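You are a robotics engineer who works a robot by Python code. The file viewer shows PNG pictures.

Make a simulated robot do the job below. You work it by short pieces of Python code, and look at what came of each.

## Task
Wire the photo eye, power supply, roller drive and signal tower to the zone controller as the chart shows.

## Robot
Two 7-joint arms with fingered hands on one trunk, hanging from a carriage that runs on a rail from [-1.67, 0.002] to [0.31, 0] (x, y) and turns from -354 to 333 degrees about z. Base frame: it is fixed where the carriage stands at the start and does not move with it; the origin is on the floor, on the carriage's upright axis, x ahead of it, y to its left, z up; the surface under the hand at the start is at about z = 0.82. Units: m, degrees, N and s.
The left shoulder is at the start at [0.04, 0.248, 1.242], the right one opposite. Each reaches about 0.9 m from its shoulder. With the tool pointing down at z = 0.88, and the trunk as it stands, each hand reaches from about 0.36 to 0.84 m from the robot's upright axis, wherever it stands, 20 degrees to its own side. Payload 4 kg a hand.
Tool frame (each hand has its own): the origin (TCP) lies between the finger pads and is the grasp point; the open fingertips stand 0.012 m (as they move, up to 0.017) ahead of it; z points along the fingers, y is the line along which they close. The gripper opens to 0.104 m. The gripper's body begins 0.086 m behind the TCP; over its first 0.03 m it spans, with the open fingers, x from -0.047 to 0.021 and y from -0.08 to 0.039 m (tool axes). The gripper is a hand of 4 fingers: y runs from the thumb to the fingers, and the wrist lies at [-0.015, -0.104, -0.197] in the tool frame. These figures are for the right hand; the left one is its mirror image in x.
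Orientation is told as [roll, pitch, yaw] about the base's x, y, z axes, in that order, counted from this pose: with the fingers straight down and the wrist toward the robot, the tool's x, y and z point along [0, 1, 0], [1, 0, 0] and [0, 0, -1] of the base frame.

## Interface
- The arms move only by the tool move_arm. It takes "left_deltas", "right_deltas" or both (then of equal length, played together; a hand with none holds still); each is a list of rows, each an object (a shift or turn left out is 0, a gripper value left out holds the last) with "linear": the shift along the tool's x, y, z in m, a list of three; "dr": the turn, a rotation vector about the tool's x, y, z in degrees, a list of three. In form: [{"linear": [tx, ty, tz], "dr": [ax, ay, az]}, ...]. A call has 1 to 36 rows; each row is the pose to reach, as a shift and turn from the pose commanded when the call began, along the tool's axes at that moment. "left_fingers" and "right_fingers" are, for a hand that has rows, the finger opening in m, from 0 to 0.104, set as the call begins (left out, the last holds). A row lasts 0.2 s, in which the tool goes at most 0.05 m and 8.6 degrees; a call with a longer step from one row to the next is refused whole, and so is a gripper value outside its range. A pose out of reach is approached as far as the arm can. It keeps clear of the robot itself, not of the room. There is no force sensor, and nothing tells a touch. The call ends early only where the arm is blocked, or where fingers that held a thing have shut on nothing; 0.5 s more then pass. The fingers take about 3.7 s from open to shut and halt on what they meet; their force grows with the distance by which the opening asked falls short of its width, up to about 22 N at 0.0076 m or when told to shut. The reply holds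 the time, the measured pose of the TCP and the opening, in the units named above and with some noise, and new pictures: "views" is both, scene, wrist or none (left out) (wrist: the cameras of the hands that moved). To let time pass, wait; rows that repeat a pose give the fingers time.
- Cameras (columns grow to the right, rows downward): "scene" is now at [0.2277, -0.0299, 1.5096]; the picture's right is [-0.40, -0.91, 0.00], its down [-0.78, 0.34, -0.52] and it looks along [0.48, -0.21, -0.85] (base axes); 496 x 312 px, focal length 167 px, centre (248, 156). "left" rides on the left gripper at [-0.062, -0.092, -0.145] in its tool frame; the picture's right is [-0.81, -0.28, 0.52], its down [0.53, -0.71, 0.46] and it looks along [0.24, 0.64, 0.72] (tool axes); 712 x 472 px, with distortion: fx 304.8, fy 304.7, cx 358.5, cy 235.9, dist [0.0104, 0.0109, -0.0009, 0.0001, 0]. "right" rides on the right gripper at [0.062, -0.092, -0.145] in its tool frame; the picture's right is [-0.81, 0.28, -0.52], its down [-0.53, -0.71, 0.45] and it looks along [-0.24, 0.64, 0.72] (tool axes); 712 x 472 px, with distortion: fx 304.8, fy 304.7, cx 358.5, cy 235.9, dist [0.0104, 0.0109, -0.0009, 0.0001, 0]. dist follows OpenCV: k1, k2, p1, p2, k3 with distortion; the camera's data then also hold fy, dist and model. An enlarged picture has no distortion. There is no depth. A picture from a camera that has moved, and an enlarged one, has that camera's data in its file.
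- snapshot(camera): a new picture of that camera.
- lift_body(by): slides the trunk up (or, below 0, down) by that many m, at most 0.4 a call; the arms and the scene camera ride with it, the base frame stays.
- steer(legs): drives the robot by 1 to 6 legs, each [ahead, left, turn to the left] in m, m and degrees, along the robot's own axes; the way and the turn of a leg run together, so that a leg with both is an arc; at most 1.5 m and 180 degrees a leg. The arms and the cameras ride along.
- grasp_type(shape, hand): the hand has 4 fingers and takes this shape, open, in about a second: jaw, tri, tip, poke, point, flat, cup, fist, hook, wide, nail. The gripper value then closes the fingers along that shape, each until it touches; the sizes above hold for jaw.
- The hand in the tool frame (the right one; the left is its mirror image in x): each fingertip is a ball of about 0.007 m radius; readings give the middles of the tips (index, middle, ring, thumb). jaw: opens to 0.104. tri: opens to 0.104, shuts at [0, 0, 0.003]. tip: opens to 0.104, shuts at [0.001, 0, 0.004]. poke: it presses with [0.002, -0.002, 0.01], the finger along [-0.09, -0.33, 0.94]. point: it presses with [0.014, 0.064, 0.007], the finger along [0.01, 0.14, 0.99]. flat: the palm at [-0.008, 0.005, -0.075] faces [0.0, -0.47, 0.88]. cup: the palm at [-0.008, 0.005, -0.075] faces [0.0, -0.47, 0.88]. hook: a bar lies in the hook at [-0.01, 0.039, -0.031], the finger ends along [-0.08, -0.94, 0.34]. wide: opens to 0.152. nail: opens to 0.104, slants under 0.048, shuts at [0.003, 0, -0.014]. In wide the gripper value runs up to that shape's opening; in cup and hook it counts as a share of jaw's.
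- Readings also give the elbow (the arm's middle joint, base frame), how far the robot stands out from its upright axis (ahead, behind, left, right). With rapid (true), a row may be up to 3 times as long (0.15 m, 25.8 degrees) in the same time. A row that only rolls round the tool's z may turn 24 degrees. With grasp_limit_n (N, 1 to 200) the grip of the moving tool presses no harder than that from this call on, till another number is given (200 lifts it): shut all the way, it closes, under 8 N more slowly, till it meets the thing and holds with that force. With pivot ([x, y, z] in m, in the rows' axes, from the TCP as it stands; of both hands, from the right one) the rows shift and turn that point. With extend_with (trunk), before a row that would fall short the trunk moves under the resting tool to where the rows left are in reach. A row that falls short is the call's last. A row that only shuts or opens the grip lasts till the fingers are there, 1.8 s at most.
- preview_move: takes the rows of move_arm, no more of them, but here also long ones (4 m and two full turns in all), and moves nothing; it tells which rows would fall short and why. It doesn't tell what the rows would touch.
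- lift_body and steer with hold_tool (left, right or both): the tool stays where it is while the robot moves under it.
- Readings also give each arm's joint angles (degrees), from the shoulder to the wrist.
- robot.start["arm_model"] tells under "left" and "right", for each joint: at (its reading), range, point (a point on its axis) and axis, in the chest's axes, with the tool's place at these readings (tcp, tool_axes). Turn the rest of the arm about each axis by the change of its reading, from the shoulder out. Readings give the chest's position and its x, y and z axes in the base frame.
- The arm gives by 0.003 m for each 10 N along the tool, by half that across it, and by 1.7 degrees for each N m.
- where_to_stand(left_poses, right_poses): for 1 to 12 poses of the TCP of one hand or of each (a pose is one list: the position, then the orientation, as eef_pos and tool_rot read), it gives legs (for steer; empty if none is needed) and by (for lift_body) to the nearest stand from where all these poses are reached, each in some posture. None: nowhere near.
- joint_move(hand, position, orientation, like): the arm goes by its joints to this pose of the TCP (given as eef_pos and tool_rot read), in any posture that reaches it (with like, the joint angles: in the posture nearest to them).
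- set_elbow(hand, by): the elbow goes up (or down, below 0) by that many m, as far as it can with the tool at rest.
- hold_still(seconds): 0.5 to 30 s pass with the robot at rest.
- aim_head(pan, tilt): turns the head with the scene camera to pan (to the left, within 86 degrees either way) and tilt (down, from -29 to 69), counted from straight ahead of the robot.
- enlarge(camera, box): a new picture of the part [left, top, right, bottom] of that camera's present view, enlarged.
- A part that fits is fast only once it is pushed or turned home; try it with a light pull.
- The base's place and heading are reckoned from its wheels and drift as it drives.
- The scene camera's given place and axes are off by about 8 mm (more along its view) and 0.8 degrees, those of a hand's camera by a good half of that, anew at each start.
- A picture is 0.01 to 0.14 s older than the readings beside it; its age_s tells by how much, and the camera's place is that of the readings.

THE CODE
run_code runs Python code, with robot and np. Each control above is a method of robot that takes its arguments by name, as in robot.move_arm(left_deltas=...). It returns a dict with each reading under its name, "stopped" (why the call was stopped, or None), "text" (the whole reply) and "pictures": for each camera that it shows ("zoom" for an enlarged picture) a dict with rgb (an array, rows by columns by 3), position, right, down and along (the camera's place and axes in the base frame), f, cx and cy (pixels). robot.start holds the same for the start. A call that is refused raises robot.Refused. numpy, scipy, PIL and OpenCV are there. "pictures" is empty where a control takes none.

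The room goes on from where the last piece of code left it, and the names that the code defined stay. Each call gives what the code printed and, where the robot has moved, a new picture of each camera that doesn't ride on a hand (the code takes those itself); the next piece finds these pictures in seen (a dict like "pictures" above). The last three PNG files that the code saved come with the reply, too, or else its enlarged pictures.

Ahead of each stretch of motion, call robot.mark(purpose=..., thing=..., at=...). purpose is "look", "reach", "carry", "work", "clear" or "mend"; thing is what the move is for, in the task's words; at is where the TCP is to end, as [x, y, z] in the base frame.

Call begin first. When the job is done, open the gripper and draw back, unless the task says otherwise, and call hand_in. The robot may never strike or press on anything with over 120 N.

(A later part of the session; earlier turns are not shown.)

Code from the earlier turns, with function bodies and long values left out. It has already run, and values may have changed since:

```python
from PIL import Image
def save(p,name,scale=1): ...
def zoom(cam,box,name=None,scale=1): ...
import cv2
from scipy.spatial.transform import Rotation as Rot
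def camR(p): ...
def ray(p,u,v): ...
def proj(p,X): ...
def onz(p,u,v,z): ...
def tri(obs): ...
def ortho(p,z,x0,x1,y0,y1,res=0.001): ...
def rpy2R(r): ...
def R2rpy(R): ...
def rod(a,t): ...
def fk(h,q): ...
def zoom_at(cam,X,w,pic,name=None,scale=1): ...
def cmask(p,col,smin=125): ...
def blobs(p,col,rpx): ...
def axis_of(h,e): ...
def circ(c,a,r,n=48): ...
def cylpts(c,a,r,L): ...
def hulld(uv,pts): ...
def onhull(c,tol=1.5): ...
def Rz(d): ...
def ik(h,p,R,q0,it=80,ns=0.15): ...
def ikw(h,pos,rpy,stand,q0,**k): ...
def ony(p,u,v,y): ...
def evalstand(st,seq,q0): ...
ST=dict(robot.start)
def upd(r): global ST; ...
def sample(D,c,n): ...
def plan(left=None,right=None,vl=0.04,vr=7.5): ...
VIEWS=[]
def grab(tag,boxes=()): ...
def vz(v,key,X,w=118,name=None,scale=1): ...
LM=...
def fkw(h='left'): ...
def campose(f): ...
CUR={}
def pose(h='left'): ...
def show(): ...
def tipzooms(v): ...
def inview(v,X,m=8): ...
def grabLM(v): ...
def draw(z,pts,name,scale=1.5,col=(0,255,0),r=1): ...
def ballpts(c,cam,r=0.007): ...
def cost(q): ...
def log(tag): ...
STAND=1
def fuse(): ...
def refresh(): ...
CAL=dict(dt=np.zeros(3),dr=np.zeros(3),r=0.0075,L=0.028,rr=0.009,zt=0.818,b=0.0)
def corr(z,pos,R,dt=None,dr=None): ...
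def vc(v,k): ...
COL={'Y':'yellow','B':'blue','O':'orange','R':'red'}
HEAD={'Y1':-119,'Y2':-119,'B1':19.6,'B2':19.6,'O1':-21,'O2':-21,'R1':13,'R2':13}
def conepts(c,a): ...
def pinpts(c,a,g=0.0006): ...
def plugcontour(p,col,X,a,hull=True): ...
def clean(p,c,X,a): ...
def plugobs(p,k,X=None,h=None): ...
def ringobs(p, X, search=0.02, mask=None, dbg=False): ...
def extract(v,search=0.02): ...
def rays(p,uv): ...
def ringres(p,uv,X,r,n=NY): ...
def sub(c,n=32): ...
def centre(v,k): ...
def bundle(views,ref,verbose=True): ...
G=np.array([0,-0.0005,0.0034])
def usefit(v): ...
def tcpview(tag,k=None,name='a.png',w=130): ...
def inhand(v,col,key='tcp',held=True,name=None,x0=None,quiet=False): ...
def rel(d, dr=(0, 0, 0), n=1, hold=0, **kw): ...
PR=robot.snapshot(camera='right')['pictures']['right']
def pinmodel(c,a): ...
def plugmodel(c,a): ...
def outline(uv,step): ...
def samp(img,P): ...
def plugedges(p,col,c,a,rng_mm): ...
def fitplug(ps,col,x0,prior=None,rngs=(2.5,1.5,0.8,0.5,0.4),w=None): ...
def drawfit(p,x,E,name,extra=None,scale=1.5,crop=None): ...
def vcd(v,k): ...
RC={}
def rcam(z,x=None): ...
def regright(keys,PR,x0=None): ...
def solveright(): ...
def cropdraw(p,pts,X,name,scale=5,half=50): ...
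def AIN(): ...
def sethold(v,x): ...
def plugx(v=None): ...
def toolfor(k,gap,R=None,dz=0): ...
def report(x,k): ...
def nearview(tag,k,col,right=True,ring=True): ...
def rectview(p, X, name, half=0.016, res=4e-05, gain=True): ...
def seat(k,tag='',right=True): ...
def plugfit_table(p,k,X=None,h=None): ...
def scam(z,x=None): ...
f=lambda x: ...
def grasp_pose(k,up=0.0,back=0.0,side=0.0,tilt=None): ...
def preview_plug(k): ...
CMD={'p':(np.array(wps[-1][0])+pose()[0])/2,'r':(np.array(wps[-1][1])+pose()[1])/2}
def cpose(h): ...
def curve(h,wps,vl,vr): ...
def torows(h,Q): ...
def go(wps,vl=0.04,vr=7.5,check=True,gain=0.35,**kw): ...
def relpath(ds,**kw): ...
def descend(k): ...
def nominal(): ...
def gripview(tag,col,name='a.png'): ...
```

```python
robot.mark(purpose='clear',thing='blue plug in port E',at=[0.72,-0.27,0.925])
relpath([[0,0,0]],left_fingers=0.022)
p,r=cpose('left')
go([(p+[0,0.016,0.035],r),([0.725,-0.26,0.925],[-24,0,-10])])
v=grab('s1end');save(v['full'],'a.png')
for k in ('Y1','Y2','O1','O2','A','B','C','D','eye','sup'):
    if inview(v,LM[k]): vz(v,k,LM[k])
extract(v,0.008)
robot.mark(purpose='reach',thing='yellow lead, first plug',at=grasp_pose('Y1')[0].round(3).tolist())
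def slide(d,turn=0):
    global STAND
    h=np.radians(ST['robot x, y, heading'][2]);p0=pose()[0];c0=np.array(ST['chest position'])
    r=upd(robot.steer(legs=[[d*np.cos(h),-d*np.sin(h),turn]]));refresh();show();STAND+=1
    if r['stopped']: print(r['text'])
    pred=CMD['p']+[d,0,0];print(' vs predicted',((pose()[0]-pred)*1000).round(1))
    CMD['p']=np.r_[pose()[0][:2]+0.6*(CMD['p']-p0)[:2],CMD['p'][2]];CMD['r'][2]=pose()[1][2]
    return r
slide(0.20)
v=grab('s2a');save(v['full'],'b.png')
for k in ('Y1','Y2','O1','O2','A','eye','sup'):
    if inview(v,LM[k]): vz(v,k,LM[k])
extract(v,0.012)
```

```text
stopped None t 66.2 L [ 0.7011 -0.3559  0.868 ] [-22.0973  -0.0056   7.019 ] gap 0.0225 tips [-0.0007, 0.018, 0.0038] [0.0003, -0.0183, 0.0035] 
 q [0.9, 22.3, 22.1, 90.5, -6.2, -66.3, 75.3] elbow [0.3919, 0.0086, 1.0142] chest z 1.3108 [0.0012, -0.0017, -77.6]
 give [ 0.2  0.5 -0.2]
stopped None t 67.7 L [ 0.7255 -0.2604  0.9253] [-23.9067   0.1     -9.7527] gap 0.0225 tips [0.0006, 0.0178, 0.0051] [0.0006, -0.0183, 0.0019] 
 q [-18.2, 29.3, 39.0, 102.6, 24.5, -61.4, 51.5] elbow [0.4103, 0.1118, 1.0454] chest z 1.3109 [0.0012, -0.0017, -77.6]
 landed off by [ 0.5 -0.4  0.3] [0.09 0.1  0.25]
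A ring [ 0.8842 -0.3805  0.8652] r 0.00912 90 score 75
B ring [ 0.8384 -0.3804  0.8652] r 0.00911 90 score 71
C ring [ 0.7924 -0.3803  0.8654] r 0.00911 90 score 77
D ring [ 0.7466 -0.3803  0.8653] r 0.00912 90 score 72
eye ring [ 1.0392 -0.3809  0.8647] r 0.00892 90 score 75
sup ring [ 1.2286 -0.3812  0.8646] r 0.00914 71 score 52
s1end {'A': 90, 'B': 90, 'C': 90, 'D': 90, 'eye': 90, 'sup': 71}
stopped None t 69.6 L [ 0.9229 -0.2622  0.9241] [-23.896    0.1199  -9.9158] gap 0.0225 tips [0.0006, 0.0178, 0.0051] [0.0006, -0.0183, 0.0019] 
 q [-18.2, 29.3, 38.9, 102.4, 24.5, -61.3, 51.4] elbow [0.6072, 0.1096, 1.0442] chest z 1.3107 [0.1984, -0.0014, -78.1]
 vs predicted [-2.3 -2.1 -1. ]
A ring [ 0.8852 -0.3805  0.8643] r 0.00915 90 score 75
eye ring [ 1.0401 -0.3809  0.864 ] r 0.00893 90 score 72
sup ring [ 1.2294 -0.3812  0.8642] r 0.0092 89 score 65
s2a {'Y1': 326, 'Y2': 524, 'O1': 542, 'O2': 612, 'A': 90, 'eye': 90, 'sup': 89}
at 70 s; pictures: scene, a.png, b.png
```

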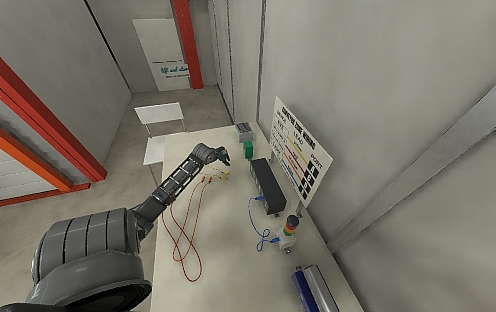

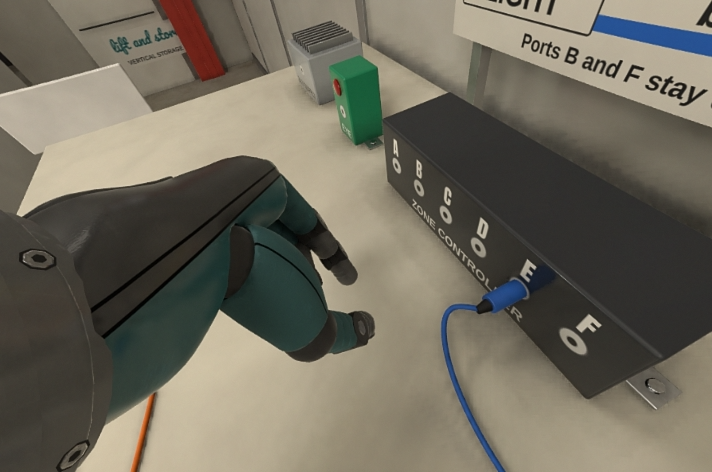

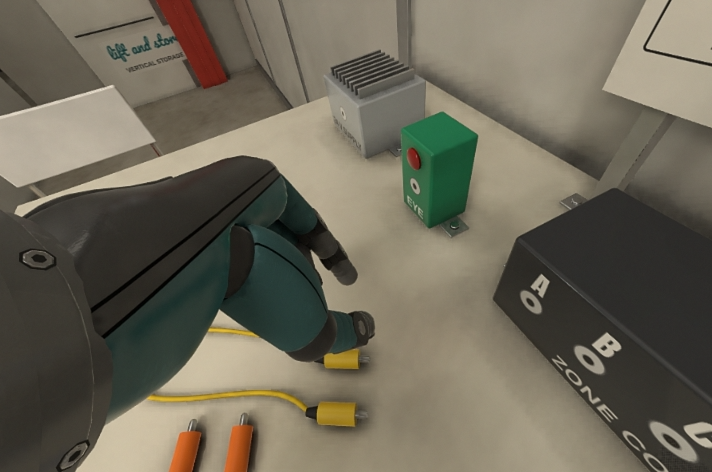

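```python
v['obs'].pop('Y1');
for k in ('B','C'):
    vz(v,k,LM[k]);o=ringobs(vc(v,k),LM[k],0.01,dbg=True)
    if o is not None and len(o)>80: v['obs'][k]=o
bundle(VIEWS,STAND)
TILT=-24.0;RT=rpy2R([TILT,0,0]);PREYAW=4.0;BACK=0.006
def grasp_pose(k,up=0.0,back=0.0,side=0.0):
    a=axis_of(HEAD[k],0);rpy=np.array([TILT,0,HEAD[k]+90+PREYAW]);R=rpy2R(rpy)
    P=np.array([LM[k][0],LM[k][1],0.8280+up])-a*(BACK+back)+R[:,1]*side
    return P-R@G,rpy
go([grasp_pose('Y1',0.035,0.018)])
v=preview_plug('Y1')
```

```text
ring [ 0.8392 -0.3804  0.8642] r 0.00916 90 score 86
 ring [ 0.7931 -0.3803  0.8642] r 0.00916 90 score 85
cost 300.5 it 8
dt [-0.0037 -0.0014 -0.0004] +- [0.0004 0.0004 0.0006]
dr [-0.0042 -0.0001 -0.0018] +- [0.0009 0.0007 0.0018]
r 0.00745 +- 3e-05; L 0.02817 +- 0.00013; rr 0.00912 +- 2e-05; zt 0.81991 +- 0.0008; b -0.07733 +- 0.14846; yaw -0.00377 +- 0.00259; 
stand 0 [ 0.001   0.0007 -0.0002 -0.0008]
stand 1 [ 0.0008 -0.0003  0.0001  0.0005]
stand 2 [-0. -0.  0.  0.]
A [ 0.885  -0.3805  0.8651] 0 [0.0007 0.0007 0.0008]
B [ 0.839  -0.3805  0.8651] 0 [0.0007 0.0007 0.0008]
B1 [ 0.7225 -0.1949  0.8274] 19.7 [0.0008 0.0007 0.005 ]
B2 [ 0.7361 -0.2329  0.8274] 19.6 [0.0008 0.0007 0.0047]
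C [ 0.793  -0.3804  0.8652] 0 [0.0008 0.0007 0.0008]
D [ 0.7472 -0.3804  0.8651] 0 [0.0008 0.0008 0.0008]
E [ 0.7012 -0.3805  0.8647] 0 [0.0009 0.0008 0.0008]
F [ 0.654  -0.38    0.8655] 0 [0.0023 0.0011 0.0016]
O1 [ 0.9223 -0.1081  0.8274] -21.6 [0.0008 0.0007 0.0052]
O2 [ 0.907  -0.1462  0.8274] -21.7 [0.0007 0.0006 0.0046]
R1 [0.8404 0.0846 0.8274] 13.2 [0.001  0.0009 0.0065]
R2 [0.8495 0.0459 0.8274] 13.0 [0.001  0.0009 0.0056]
Y1 [ 0.9291 -0.2393  0.8274] -119.3 [0.0007 0.0006 0.0101]
Y2 [ 0.8943 -0.2197  0.8274] -119.4 [0.0007 0.0006 0.0035]
eye [ 1.0397 -0.3808  0.8649] 0 [0.001  0.0008 0.0009]
light [ 0.4984 -0.3785  0.8679] 0 [0.0014 0.0013 0.0017]
sup [ 1.2284 -0.3807  0.8653] 0 [0.0018 0.001  0.0011]
start [-0.      0.0003  0.     -0.0002 -0.0002  0.0003]
lifted [-0.      0.0003 -0.0007  0.0015  0.001   0.0004]
reach0 [ 0.0001 -0.0006  0.0004 -0.0004 -0.0003 -0.0004]
s1a [ 0.0002 -0.0001  0.0003  0.0004 -0.0002 -0.0001]
preB2 [ 0.0007  0.0001 -0.     -0.0001  0.0006  0.0002]
preLight [-0.0005 -0.0001  0.0001 -0.0002 -0.0004  0.0008]
s1end [-0.0004  0.0001 -0.0003 -0.     -0.0006 -0.0009]
s2a [-0.     -0.      0.0002 -0.0014  0.0002  0.0002]
stopped None t 71.0 L [ 0.9426 -0.2172  0.8645] [-23.7561   0.1942 -25.1966] gap 0.0225 tips [0.0006, 0.0178, 0.0051] [0.0006, -0.0183, 0.0019] 
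 q [-25.6, 33.8, 40.7, 88.9, 49.9, -47.0, 23.9] elbow [0.6209, 0.1433, 1.0679] chest z 1.3107 [0.1989, -0.0014, -78.1]
 landed off by [ 0.7  0.  -1.6] [0.24 0.19 0.08]
mask fit (array([ 0.9294, -0.2395,  0.8274]), np.float64(-119.34781820738094), np.float64(0.37531449747597984))
edge fit [   0.9295   -0.2395    0.8274 -119.4942   -0.0009] was [ 0.9291 -0.2393  0.8274] -119.27290003058269
at 71 s; pictures: scene, b.png, a.png
```

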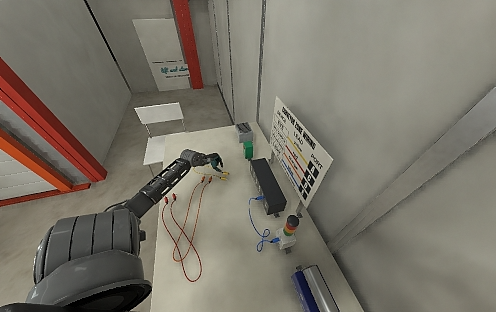

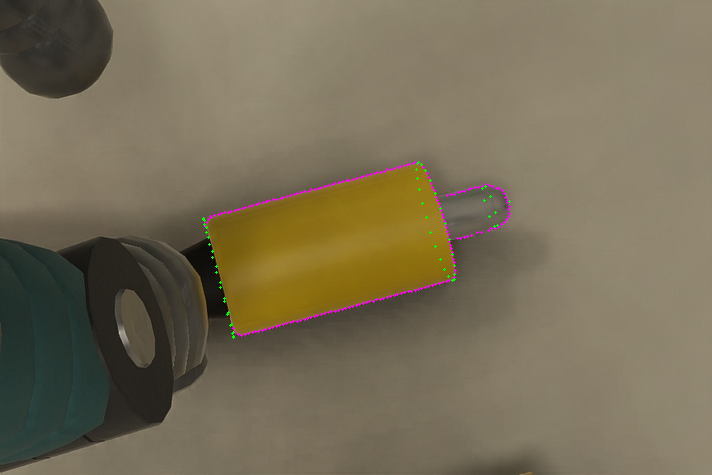

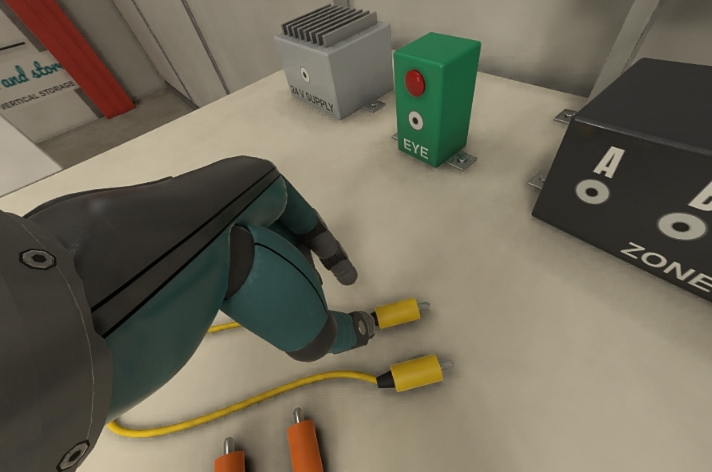

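```python
for k in ('A','eye','sup','Y2'): vz(v,k,LM[k])
extract(v,0.008)
def atview(k):
    v=grab('at'+k);R=rpy2R(v['rot']);vz(v,'tcp',v['pos']+R@np.array([-0.006,0,0.005]),130);p=vc(v,'tcp');zc_=CAL['zt']+CAL['r']
    x,sd,E=fitplug([p],COL[k[0]],np.r_[LM[k],HEAD[k]/1000,0],prior=lambda x:np.r_[(x[2]-zc_)/0.0001,x[4]/0.0002])
    d=x[:3]-(v['pos']+R@G);a=axis_of(x[3]*1000,0);o=np.array([d@np.cross([0,0,1],a),d@a,d[2]])*1000
    print(' on table: side,along,up',o.round(1),'heading',round(x[3]*1000,1),len(E[0][0][0]));drawfit(p,x,E[0],'a.png',scale=1);return o
def pick(k,press=0.0012):
    go([grasp_pose(k,0.015,0.002),grasp_pose(k,-press)],vl=0.016,gain=0)
    o=atview(k);assert abs(o[0])<2 and 3.5<o[1]<8.5 and o[2]>-2.6,o
    relpath([[0,0,-0.0005],[0,0,-0.0005]],left_fingers=0.0,grasp_limit_n=7)
    gripview('closed'+k,COL[k[0]],'b.png')
def gripview(tag,col,name='a.png'):
    v=grab(tag);R=rpy2R(v['rot']);vz(v,'tcp',v['pos']+R@np.array([-0.008,-0.001,0.006]),130);p=corr(v['z']['tcp'],np.zeros(3),RT)
    c0=RT@G+np.array([0.0002,-BACK,-0.0017])
    x,sd,E=fitplug([p],col,np.r_[c0,-0.09-PREYAW/1000,0],prior=lambda x:np.r_[(x[0]-c0[0])/0.0005],rngs=(3.5,2.5,1.5,0.8,0.5,0.4));v['ih']=x
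    print(' plug vs pinch side,along,up',((x[:3]-RT@G)*1000*[1,-1,1]).round(2),'yaw',round(x[3]*1000+90,1),'pitch',round(x[4]*1000,1),'edges',len(E[0][0][0]),len(E[0][0][1]))
    CUR['c']=RT.T@x[:3];CUR['a']=RT.T@axis_of(x[3]*1000,x[4]*1000)
    drawfit(p,x,E[0],name,scale=1);return v
pick('Y1')
robot.mark(purpose='carry',thing='yellow plug to the photo eye',at=[1.04,-0.34,0.87])
relpath([[0,0,0.007],[0,0,0.014],[0,0,0.022]])
v=gripview('liftY1','yellow','c.png')
```

```text
A ring [ 0.8853 -0.3805  0.8649] r 0.00913 90 score 87
eye ring [ 1.0399 -0.3808  0.8649] r 0.00891 90 score 93
sup ring [ 1.2289 -0.3807  0.8651] r 0.00922 90 score 80
preY1 {'Y1': 503, 'A': 90, 'eye': 90, 'sup': 90, 'Y2': 643}
stopped None t 72.4 L [ 0.9339 -0.234   0.8321] [-24.064    0.0742 -25.5885] gap 0.0233 tips [0.0003, 0.0166, 0.0036] [-0.0001, -0.0191, 0.0035] 
 q [-22.3, 32.4, 36.5, 85.0, 48.1, -43.2, 22.9] elbow [0.6174, 0.1277, 1.0574] chest z 1.311 [0.1989, -0.0014, -78.1]
 landed off by [ 0.4 -0.8  2.2] [-0.06  0.07 -0.09]
 on table: side,along,up [-0.2  5.4 -1.7] heading -119.7 144
stopped None t 73.9 L [ 0.9337 -0.2329  0.8322] [-24.0829   0.2481 -25.5715] gap 0.0081 tips [-0.0004, 0.0103, 0.0041] [-0.0013, -0.0147, 0.0047] 
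 q [-22.2, 32.6, 36.5, 84.8, 48.4, -43.4, 22.8] elbow [0.6192, 0.126, 1.0572] chest z 1.3109 [0.1989, -0.0014, -78.1]
 give [0.2 0.3 2.8]
 plug vs pinch side,along,up [-0.07  6.64 -4.71] yaw -2.5 pitch 0.7 edges 121 37
stopped None t 75.0 L [ 0.9341 -0.2339  0.8522] [-24.0377   0.0498 -25.5418] gap 0.0087 tips [-0.0014, 0.0112, 0.0036] [-0.0002, -0.0142, 0.004] 
 q [-23.2, 33.0, 38.1, 87.9, 47.7, -45.7, 24.6] elbow [0.619, 0.1325, 1.0616] chest z 1.3109 [0.1989, -0.0014, -78.1]
 give [ 0.6 -0.7  0.8]
 plug vs pinch side,along,up [-0.05  5.9  -4.07] yaw -6.1 pitch 0.5 edges 122 38
at 75 s; pictures: scene, a.png, b.png, c.png
```

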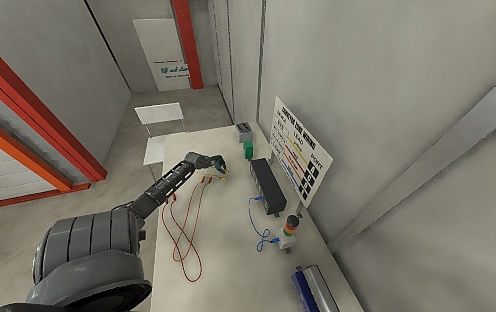

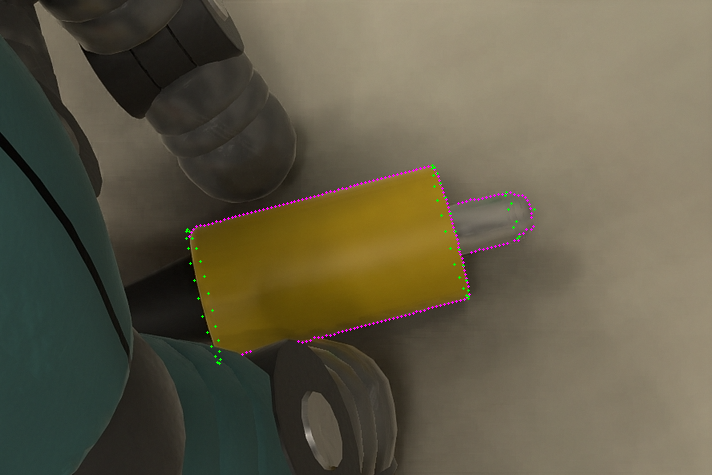

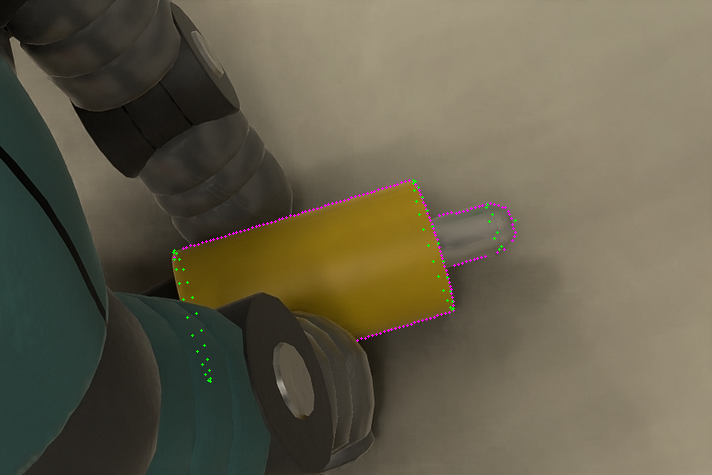

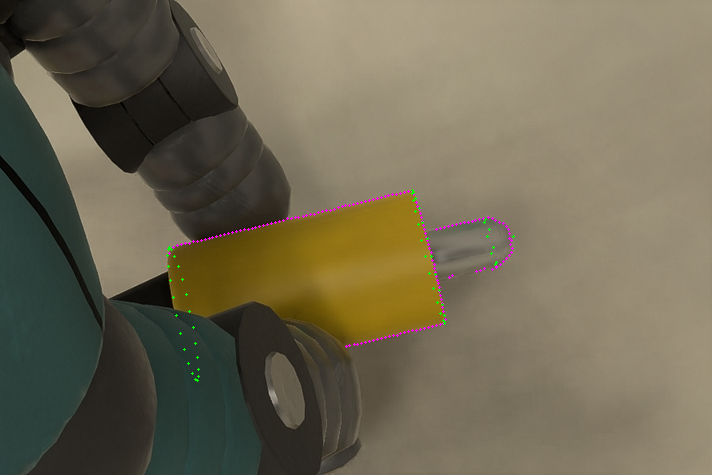

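```python
def gripview(tag,col,name='a.png'):
    v=grab(tag);R=rpy2R(v['rot']);vz(v,'tcp',v['pos']+R@np.array([-0.008,-0.001,0.006]),130);p=corr(v['z']['tcp'],np.zeros(3),RT)
    c0=RT@G+np.array([0,-BACK,-0.0018]);c0[0]=(v['tips'][0][1]+v['tips'][3][1])/2+0.0004
    x,sd,E=fitplug([p],col,np.r_[c0,-0.09-PREYAW/1000,0],prior=lambda x:np.r_[(x[0]-c0[0])/0.0007,(x[2]-c0[2])/0.0007],rngs=(3.5,2.5,1.5,0.8,0.5,0.4));v['ih']=x
    print(' plug vs pinch side,along,up',((x[:3]-RT@G)*1000*[1,-1,1]).round(2),'yaw',round(x[3]*1000+90,1),'pitch',round(x[4]*1000,1),'edges',len(E[0][0][0]),len(E[0][0][1]))
    CUR['c']=RT.T@x[:3];CUR['a']=RT.T@axis_of(x[3]*1000,x[4]*1000)
    drawfit(p,x,E[0],name,scale=1);return v
v=gripview('liftY1','yellow','c.png')
bundle(VIEWS,STAND,verbose=False);print(LM['eye'],LM['A'],LM['sup'])
# right camera: keep its mount correction, take its new place
RM=dict(t=RC['R'].T@RC['x'][:3],r=RC['R'].T@RC['x'][3:])
def newright():
    global PR
    PR=robot.snapshot(camera='right')['pictures']['right'];RC.update(p=np.array(PR['position']),R=camR(PR));RC['x']=np.r_[RC['R']@RM['t'],RC['R']@RM['r']]
newright()
w=toolfor('eye',0.012);print(w)
go([([1.0,-0.275,0.872],(w[1]*0.75+cpose('left')[1]*0.25)),w])
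v=gripview('nearEye0','yellow','c.png')
def seat(k,tag='',right=True,ahead=0.0):
    X=LM[k]-AIN()*ahead
    v=grab(tag);vz(v,'tcp',X-AIN()*0.013,125);ims=[rectview(vc(v,'tcp'),LM[k],None,half=0.016+ahead,res=0.00005)]
    if right:
        v['zr']=zoom_at('right',LM[k]-AIN()*0.015,100,rcam(PR));ims.append(rectview(rcam(v['zr']),LM[k],None,half=0.016+ahead,res=0.00005))
    Image.fromarray(np.hstack(ims)).save('a.png');return v
v,x=nearview('nearEye','eye','yellow');Image.open('a.png').save('c.png')
seat('eye',ahead=0.006)
```

```text
plug vs pinch side,along,up [-1.14  5.58 -2.17] yaw -5.5 pitch -0.2 edges 122 38
cost 312.8 it 6
dt [-0.0038 -0.0015 -0.0005] +- [0.0004 0.0004 0.0006]
dr [-0.0043 -0.0003 -0.0018] +- [0.0009 0.0006 0.0017]
r 0.00745 +- 3e-05; L 0.02814 +- 0.00012; rr 0.00913 +- 2e-05; zt 0.81984 +- 0.00074; b -0.05812 +- 0.14171; yaw -0.00372 +- 0.0025; 
stand 0 [ 0.0009  0.0004 -0.0002 -0.0006]
stand 1 [ 0.0008 -0.0004  0.      0.0005]
stand 2 [-0.  0.  0.  0.]
s1end [-0.0003  0.0001 -0.0003 -0.     -0.0006 -0.0009]
s2a [ 0.0001 -0.0001  0.0001 -0.0015 -0.      0.0003]
preY1 [-0.0002  0.0001  0.0002 -0.0003  0.0005 -0.0003]
[ 1.04   -0.381   0.8649] [ 0.8852 -0.3808  0.8651] [ 1.2294 -0.3811  0.865 ]
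(array([ 1.0411, -0.3381,  0.8701]), array([-24.1938,   0.0225,   5.2451]))
stopped None t 76.8 L [ 1.0423 -0.3386  0.8697] [-24.2848   0.2667   4.9305] gap 0.0079 tips [-0.0014, 0.0112, 0.0036] [-0.002, -0.014, 0.0034] 
 q [13.5, 34.1, 27.8, 61.8, 7.1, -50.7, 59.1] elbow [0.6579, -0.0335, 1.0648] chest z 1.3109 [0.1989, -0.0014, -78.1]
 landed off by [ 1.2 -0.5 -0.5] [-0.09  0.24 -0.31]
 plug vs pinch side,along,up [-0.82  6.06 -2.15] yaw -1.7 pitch 0.7 edges 122 41
 ring [ 1.039  -0.381   0.8651] r 0.00883 90 score 31
 pose fix [0.5607 0.1559 0.5587 8.9429]
tip-socket mm [ 3.77 11.17  0.07] front-socket [ 3.25 20.96 -0.12] yaw 3.3 pitch 1.1
tip-socket mm [ 3.17 11.27  1.21] front-socket [ 2.62 21.05  1.02] yaw 3.4 pitch 1.1
 sd [0.34 0.19 0.55 1.03 1.62]
 vs pinch [-0.64 -6.08 -1.52]
lateral dir [ 0.8785 -0.0033  0.4776] zero at 703 439
lateral dir [ 0.4761 -0.0018  0.8794] zero at 703 439
at 77 s; pictures: scene, b.png, c.png, a.png
```

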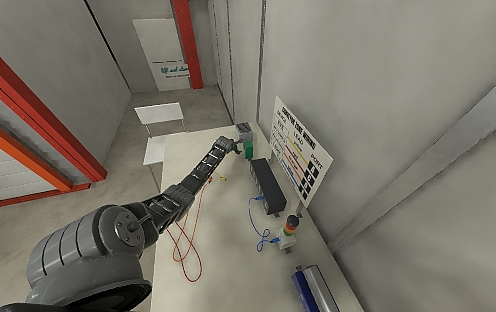

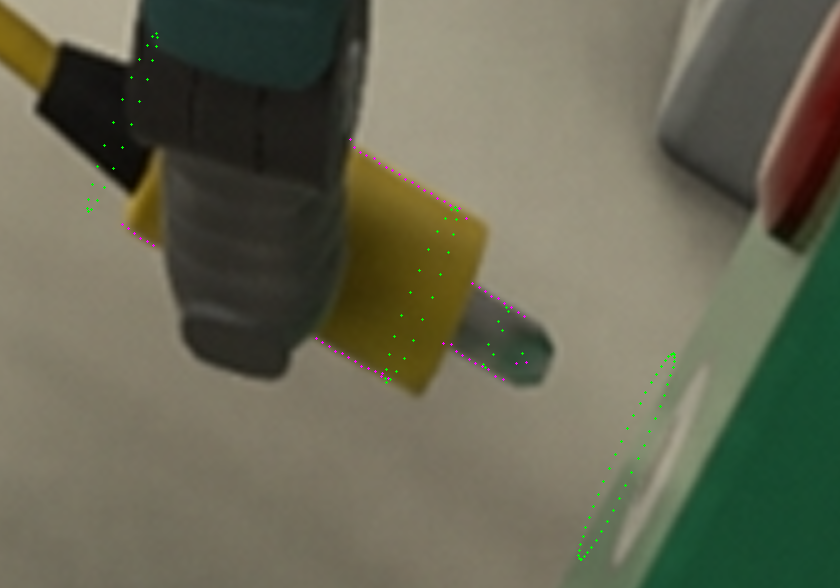

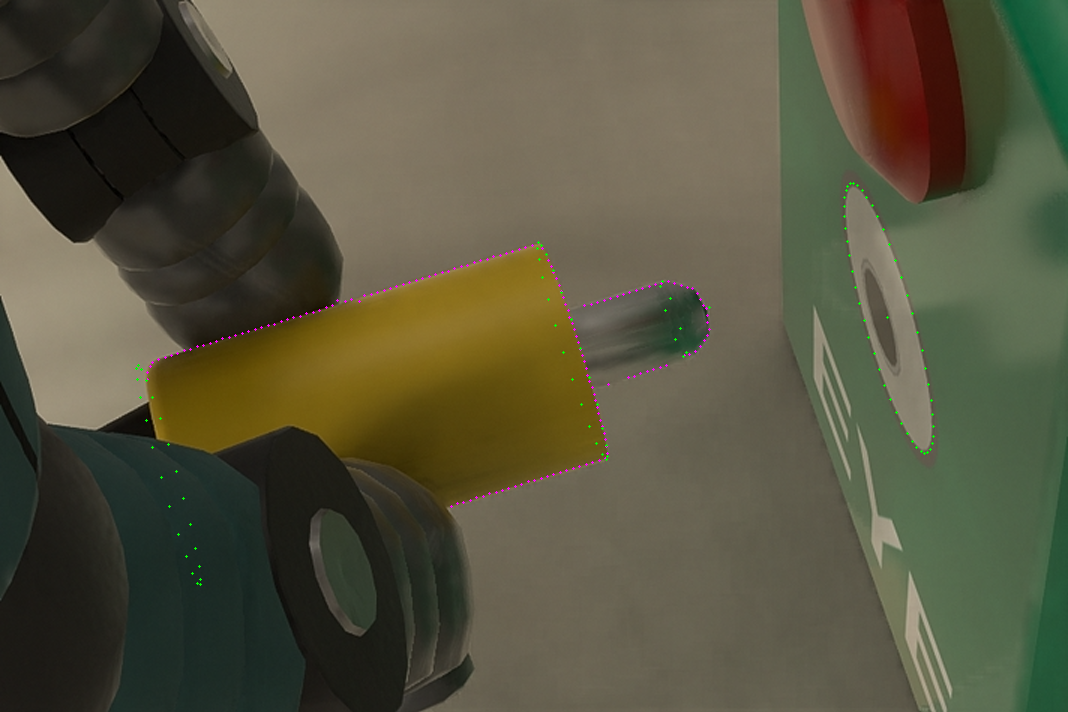

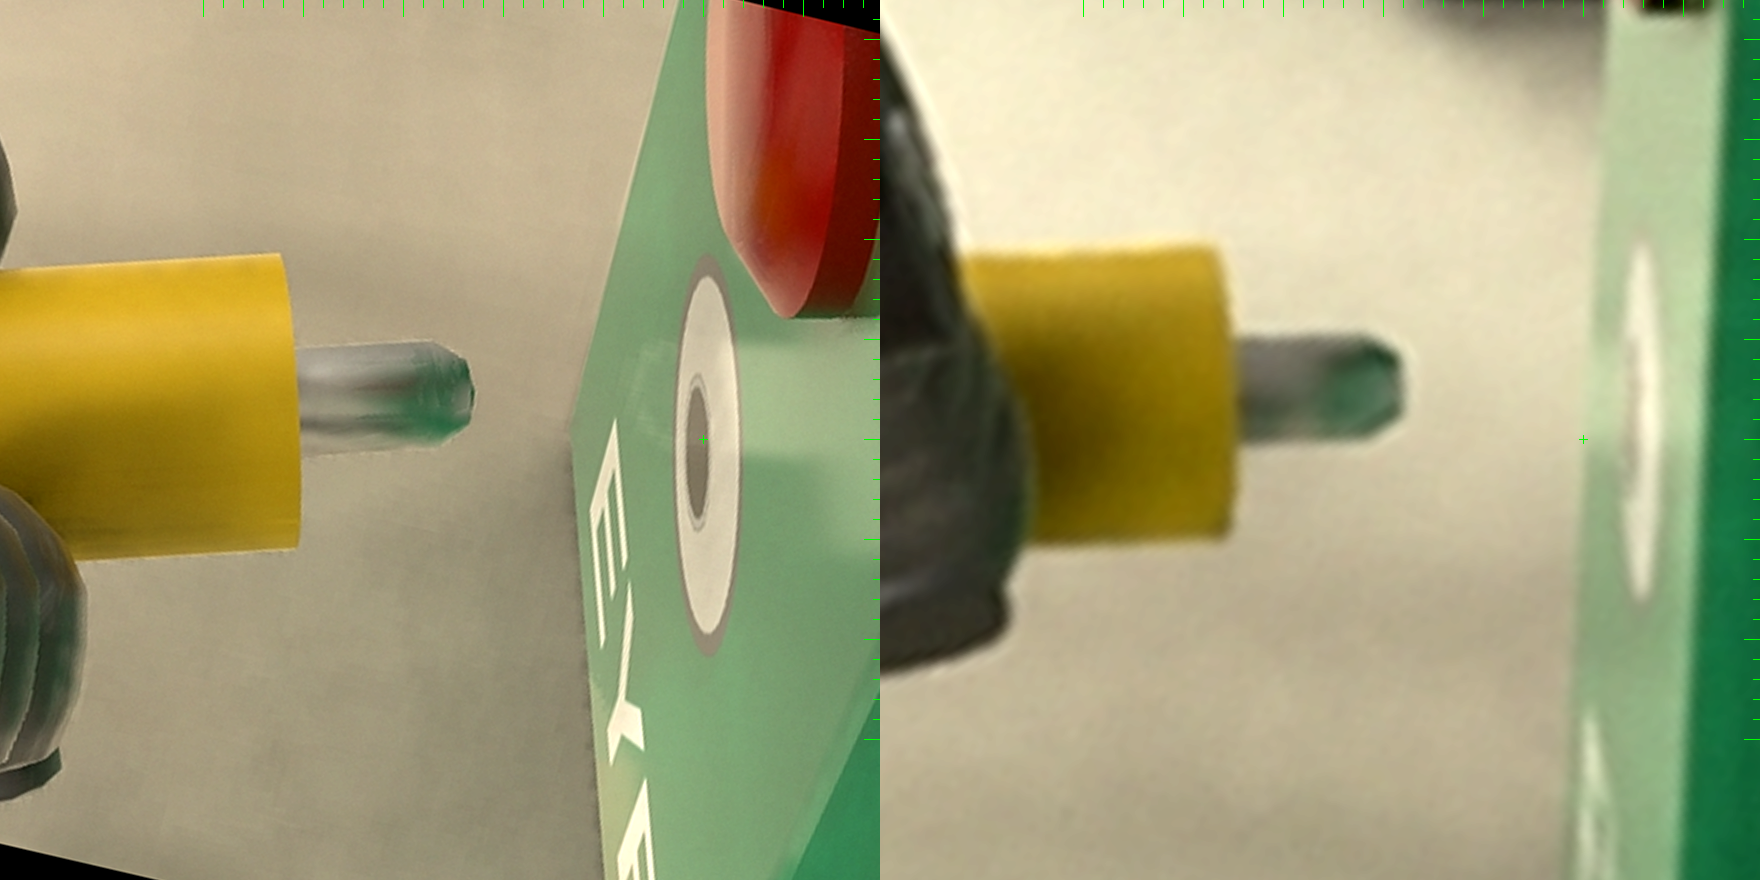

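```python
def rectraw(p,X,half=0.016,res=0.00005):
    a=-AIN();los=X-np.array(p['position']);los/=np.linalg.norm(los);w=np.cross(los,a);w/=np.linalg.norm(w)
    if w[2]<0:w=-w
    g=np.arange(-half,half,res)[::-1];gy=np.arange(-half*0.5,half*1.6,res)[::-1];Y,Wg=np.meshgrid(gy,g)
    uv=proj(p,X+np.outer(Y.ravel(),a)+np.outer(Wg.ravel(),w))-0.5
    return cv2.remap(np.asarray(p['rgb']).astype(np.uint8),uv[:,0].reshape(Y.shape).astype(np.float32),uv[:,1].reshape(Y.shape).astype(np.float32),cv2.INTER_CUBIC),g*1000,gy*1000,w
def chroma(im,col):
    f=im.astype(float);R_,G_,B_=f[...,0],f[...,1],f[...,2]
    return {'blue':(B_-R_),'yellow':(R_+G_)/2-B_,'orange':R_-(G_+B_)/2,'red':R_-(G_+B_)/2}[col]/(f.sum(2)/3+15)
def barrel(im,g,gy,col):
    m=cmask({'rgb':im},col,90 if col=='blue' else 140);m=cv2.morphologyEx(m,cv2.MORPH_OPEN,np.ones((41,21),np.uint8))
    n,lab=cv2.connectedComponents(m);mid=lab[len(g)//2-60];i=mid[mid>0][0];m=lab==i
    top=m.argmax(0);bot=len(g)-1-m[::-1].argmax(0);wd=(bot-top)*abs(g[1]-g[0]);ok=m.any(0)&(np.abs(wd-14.8)<0.55)&(m.sum(0)>0.95*(bot-top))
    c=np.where(ok)[0];c=c[c<c[0]+int(9/abs(g[1]-g[0]))][10:-5]
    k=np.polyfit(gy[c],(g[top[c]]+g[bot[c]])/2,1);fr=np.where(m.sum(0)>120)[0].max()
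    return k,gy[fr]
def seat(k,col=None,ahead=0.0,name='a.png'):
    v=grab('seat');vz(v,'tcp',LM[k]-AIN()*(0.012+ahead),125);v['zr']=zoom_at('right',LM[k]-AIN()*0.015,100,rcam(PR));ims=[];W=[];S=[]
    for p in (vc(v,'tcp'),rcam(v['zr'])):
        im,g,gy,w=rectraw(p,LM[k],0.016+ahead);W.append(w[[0,2]])
        lo_,hi_=np.percentile(im,[1,99.8]);o=np.clip((im-lo_)*255/(hi_-lo_),0,255).astype(np.uint8)
        if col:
            try:
                kk,fr=barrel(im,g,gy,col);S.append(-np.degrees(kk[0]));print(' barrel slope',round(S[-1],1),'axis row at face',round((g[0]-kk[1])*20,1),'front col',round((gy[0]-fr)*20))
                for c in range(0,len(gy),12): cv2.circle(o,(c,int(round((g[0]-np.polyval(kk,gy[c]))*20))),1,(0,255,0),-1)
            except Exception as e: print('barrel fit failed',repr(e))
        ims.append(o)
    CUR['W']=np.array(W)
    if len(S)==2: print(' yaw,pitch',np.linalg.solve(CUR['W'],S).round(1))
    print(' W',CUR['W'].round(3).tolist(),'left camera before face by',round((vc(v,'tcp')['position'][1]-LM[k][1])*1000,1))
    Image.fromarray(np.hstack(ims)).save(name);return v
def feed(tipx,tipz,yaw,pitch,adv,lever=0.031):
    # undo the measured offsets (mm, degrees) over the first part of the advance
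    d=np.array([-tipx/1000+lever*np.radians(yaw),0,-tipz/1000+lever*np.radians(pitch)]);dr=np.array([pitch,0,-yaw]);R=rpy2R(CMD['r'])
    fs=((0.6,0.35),(1,0.7),(1,0.87),(1,1))
    rows=[{'linear':(R.T@(d*a+AIN()*adv/1000*b)).tolist(),'dr':(R.T@dr*a).tolist()} for a,b in fs]
    r=upd(robot.move_arm(left_deltas=rows));refresh();show()
    CMD['p']=CMD['p']+d+AIN()*adv/1000;CMD['r']=R2rpy(Rot.from_rotvec(dr,degrees=True).as_matrix()@R);print(' give',((pose()[0]-CMD['p'])*1000).round(1))
    if r['stopped']: print(r['text']);raise RuntimeError('stopped')
robot.mark(purpose='work',thing='yellow plug into the photo eye',at=[1.04,-0.36,0.87])
feed(3.4,0.4,2.2,1.2,14.7)
v=seat('eye','yellow')
```

```text
stopped None t 78.1 L [ 1.0398 -0.3516  0.8691] [-22.9528  -0.1502   3.1977] gap 0.0069 tips [-0.0014, 0.0112, 0.0036] [-0.0015, -0.0147, 0.0036] 
 q [15.8, 34.3, 25.7, 59.8, 6.5, -50.5, 57.9] elbow [0.6604, -0.0443, 1.0683] chest z 1.3109 [0.1989, -0.0014, -78.1]
 give [ 0.6  1.4 -1.1]
 barrel slope 2.5 axis row at face 329.8 front col 352
 barrel slope 2.5 axis row at face 303.7 front col 418
 yaw,pitch [1.8 1.9]
 W [[0.869, 0.495], [0.476, 0.879]] left camera before face by 19.5
at 78 s; pictures: scene, a.png
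```

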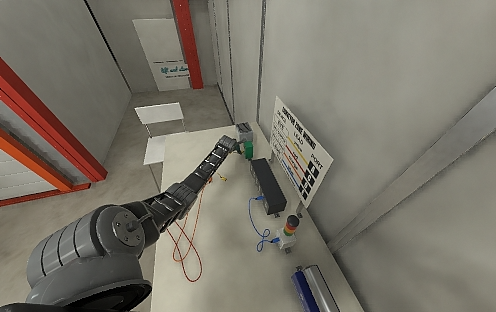

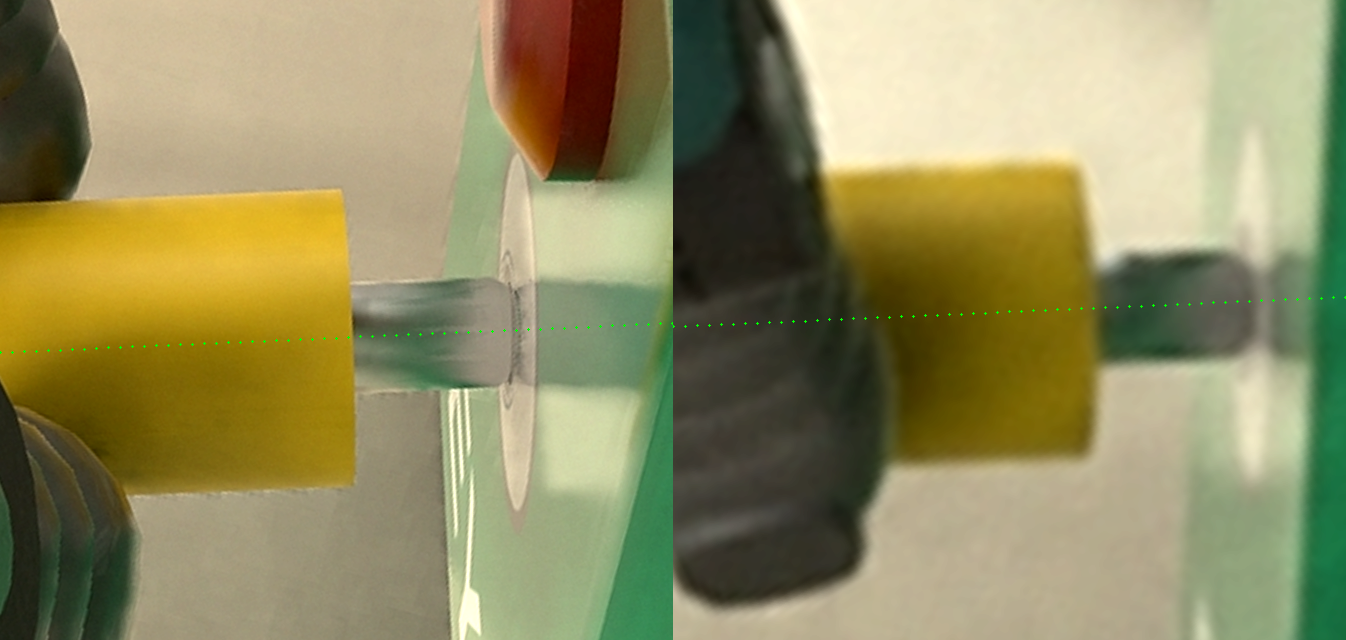

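```python
relpath([[0.0003,-0.002,0.0008],[0.0003,-0.004,0.001]])
relpath([[0,-0.001,0],[-0.0004,-0.003,0],[-0.0012,-0.006,0]],left_fingers=0.0,grasp_limit_n=200)
v=seat('eye','yellow')
```

```text
stopped None t 79.0 L [ 1.0409 -0.3541  0.8708] [-22.9632  -0.2217   3.2475] gap 0.0066 tips [-0.0014, 0.0112, 0.0036] [-0.0009, -0.0139, 0.0036] 
 q [16.4, 34.3, 25.5, 59.5, 6.1, -50.5, 58.0] elbow [0.6592, -0.0462, 1.0683] chest z 1.3109 [0.1989, -0.0014, -78.1]
 give [ 1.3  2.8 -0.4]
stopped None t 80.0 L [ 1.0406 -0.3564  0.8716] [-22.7234  -0.3426   3.374 ] gap 0.0057 tips [-0.0015, 0.0098, 0.0038] [0.0005, -0.0123, 0.0031] 
 q [17.3, 34.2, 25.0, 58.9, 5.4, -50.6, 58.3] elbow [0.6606, -0.05, 1.0689] chest z 1.3106 [0.2001, 0.0014, -77.7]
 give [2.3 6.5 0.4]
 barrel slope -0.8 axis row at face 314.7 front col 410
barrel fit failed IndexError('index 0 is out of bounds for axis 0 with size 0')
 W [[0.872, 0.489], [0.476, 0.879]] left camera before face by 13.7
at 80 s; pictures: scene, a.png
```

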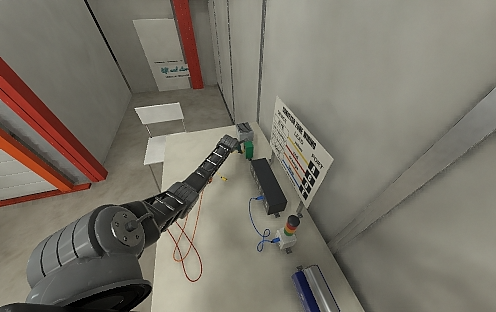

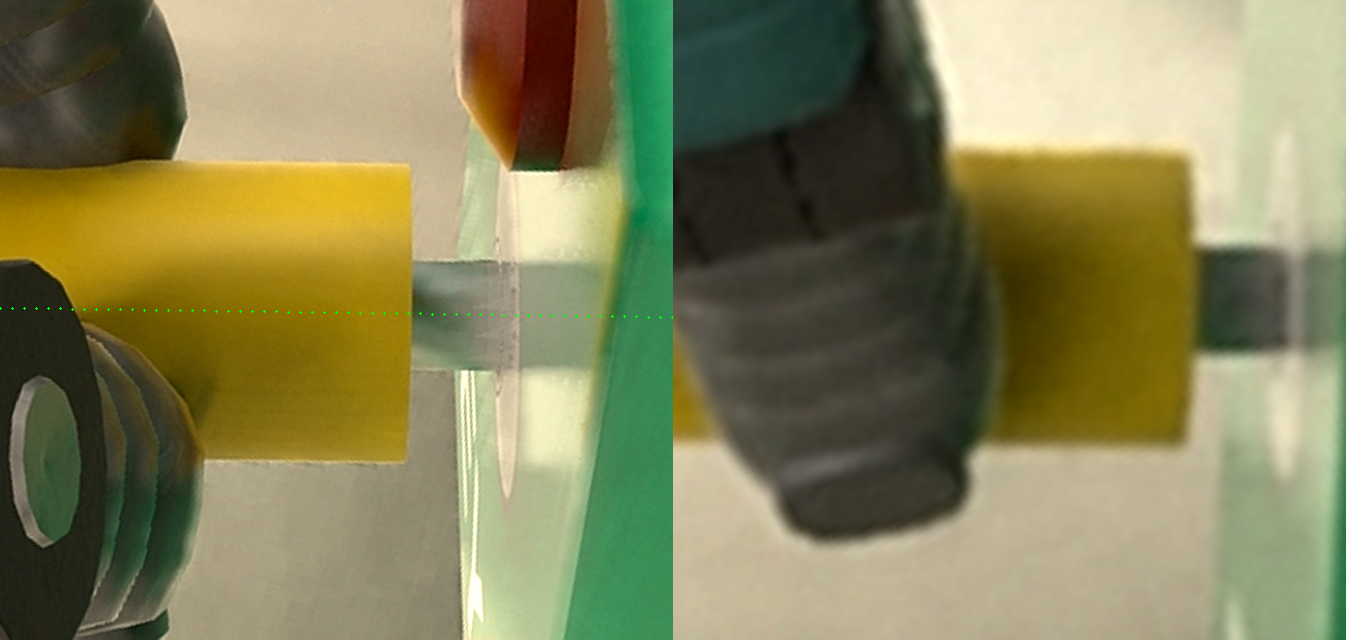

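```python
relpath([[-0.0012,-0.003,-0.0002],[-0.0023,-0.006,-0.0003],[-0.0031,-0.0085,-0.0004]])
v=seat('eye','yellow')
```

```text
stopped None t 80.9 L [ 1.039  -0.3621  0.8716] [-22.5198  -0.3816   3.4556] gap 0.0057 tips [-0.0008, 0.011, 0.0048] [0.0006, -0.0101, 0.0031] 
 q [18.3, 33.9, 24.4, 58.3, 4.3, -50.7, 59.0] elbow [0.6625, -0.0541, 1.0728] chest z 1.3108 [0.2001, 0.0014, -77.7]
 give [3.8 9.3 0.7]
 barrel slope 1.0 axis row at face 322.4 front col 573
 barrel slope -0.0 axis row at face 313.5 front col 672
 yaw,pitch [ 1.7 -0.9]
 W [[0.869, 0.496], [0.476, 0.879]] left camera before face by 7.2
at 81 s; pictures: scene, a.png
```

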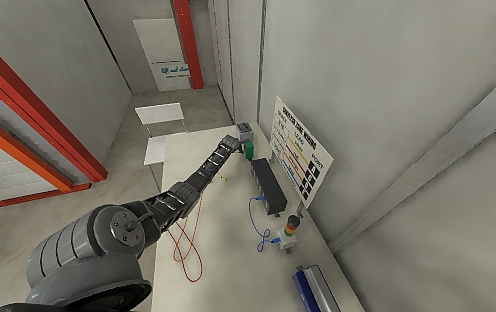

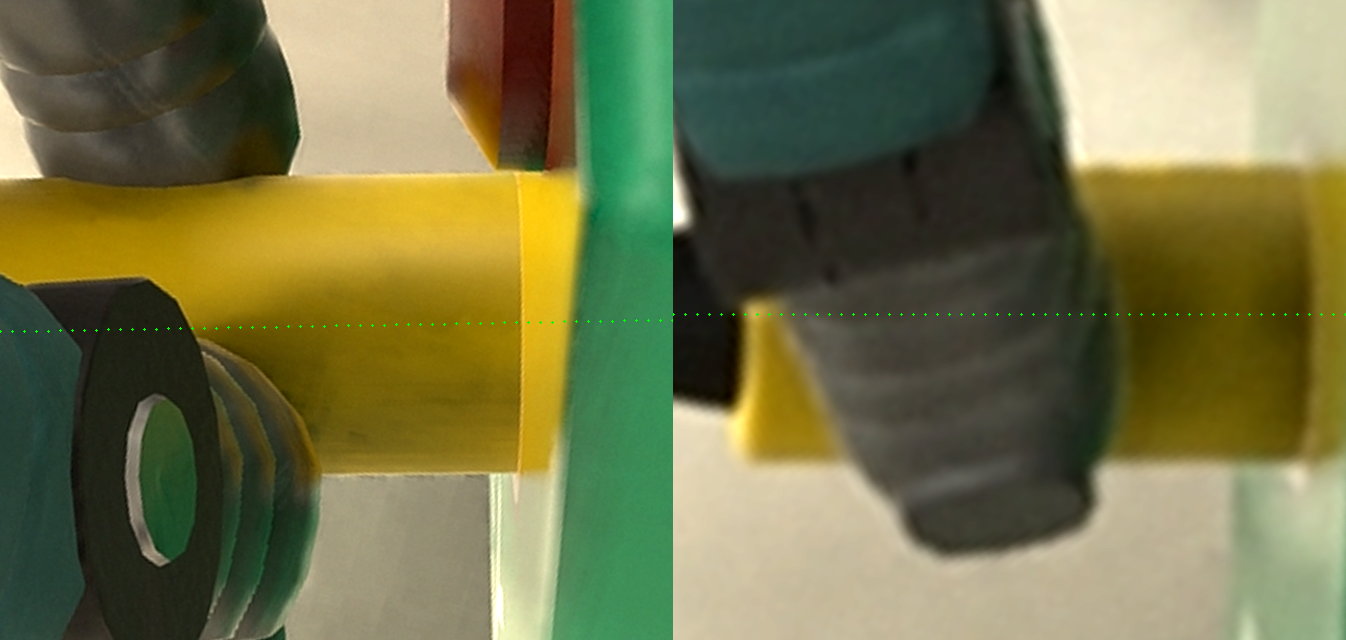

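```python
def pulltest(k,col,what):
    g=pose()[0]-CMD['p'];dy=g[1]+0.0035;dx=g[0]*1.2;dz=g[2]*0.7
    robot.mark(purpose='work',thing='press home and light pull on the '+what,at=(pose()[0]+[0,0.002,0]).round(3).tolist())
    relpath([[-0.0003,-0.0012,0],[dx*0.35,dy*0.35,dz*0.35],[dx*0.7,dy*0.7,dz*0.7],[dx,dy,dz]])
    return seat(k,col)
v=pulltest('eye','yellow','yellow plug in the photo eye')
PS=robot.snapshot(camera='scene')['pictures']['scene']
zs=zoom_at('scene',[0.9,-0.17,0.82],100,scam(PS));draw(scam(zs),np.array([LM[k] for k in ('Y2','O1','O2','R1','R2')]),'b.png',2,r=2)
save(v['full'],'c.png')
```

```text
stopped None t 82.1 L [ 1.0393 -0.3598  0.8718] [-23.2108  -0.2521   3.1412] gap 0.0054 tips [-0.0011, 0.0101, 0.0042] [-0.0017, -0.0126, 0.003] 
 q [17.0, 34.1, 25.3, 59.1, 5.8, -50.3, 58.1] elbow [0.6597, -0.048, 1.069] chest z 1.3123 [0.2, 0.0014, -77.8]
 give [-0.5 -1.2  0.4]
 barrel slope 2.2 axis row at face 315.0 front col 605
 barrel slope 0.0 axis row at face 304.5 front col 606
 yaw,pitch [ 3.7 -2. ]
 W [[0.87, 0.493], [0.476, 0.879]] left camera before face by 12.0
at 82 s; pictures: scene, a.png, b.png, c.png
```

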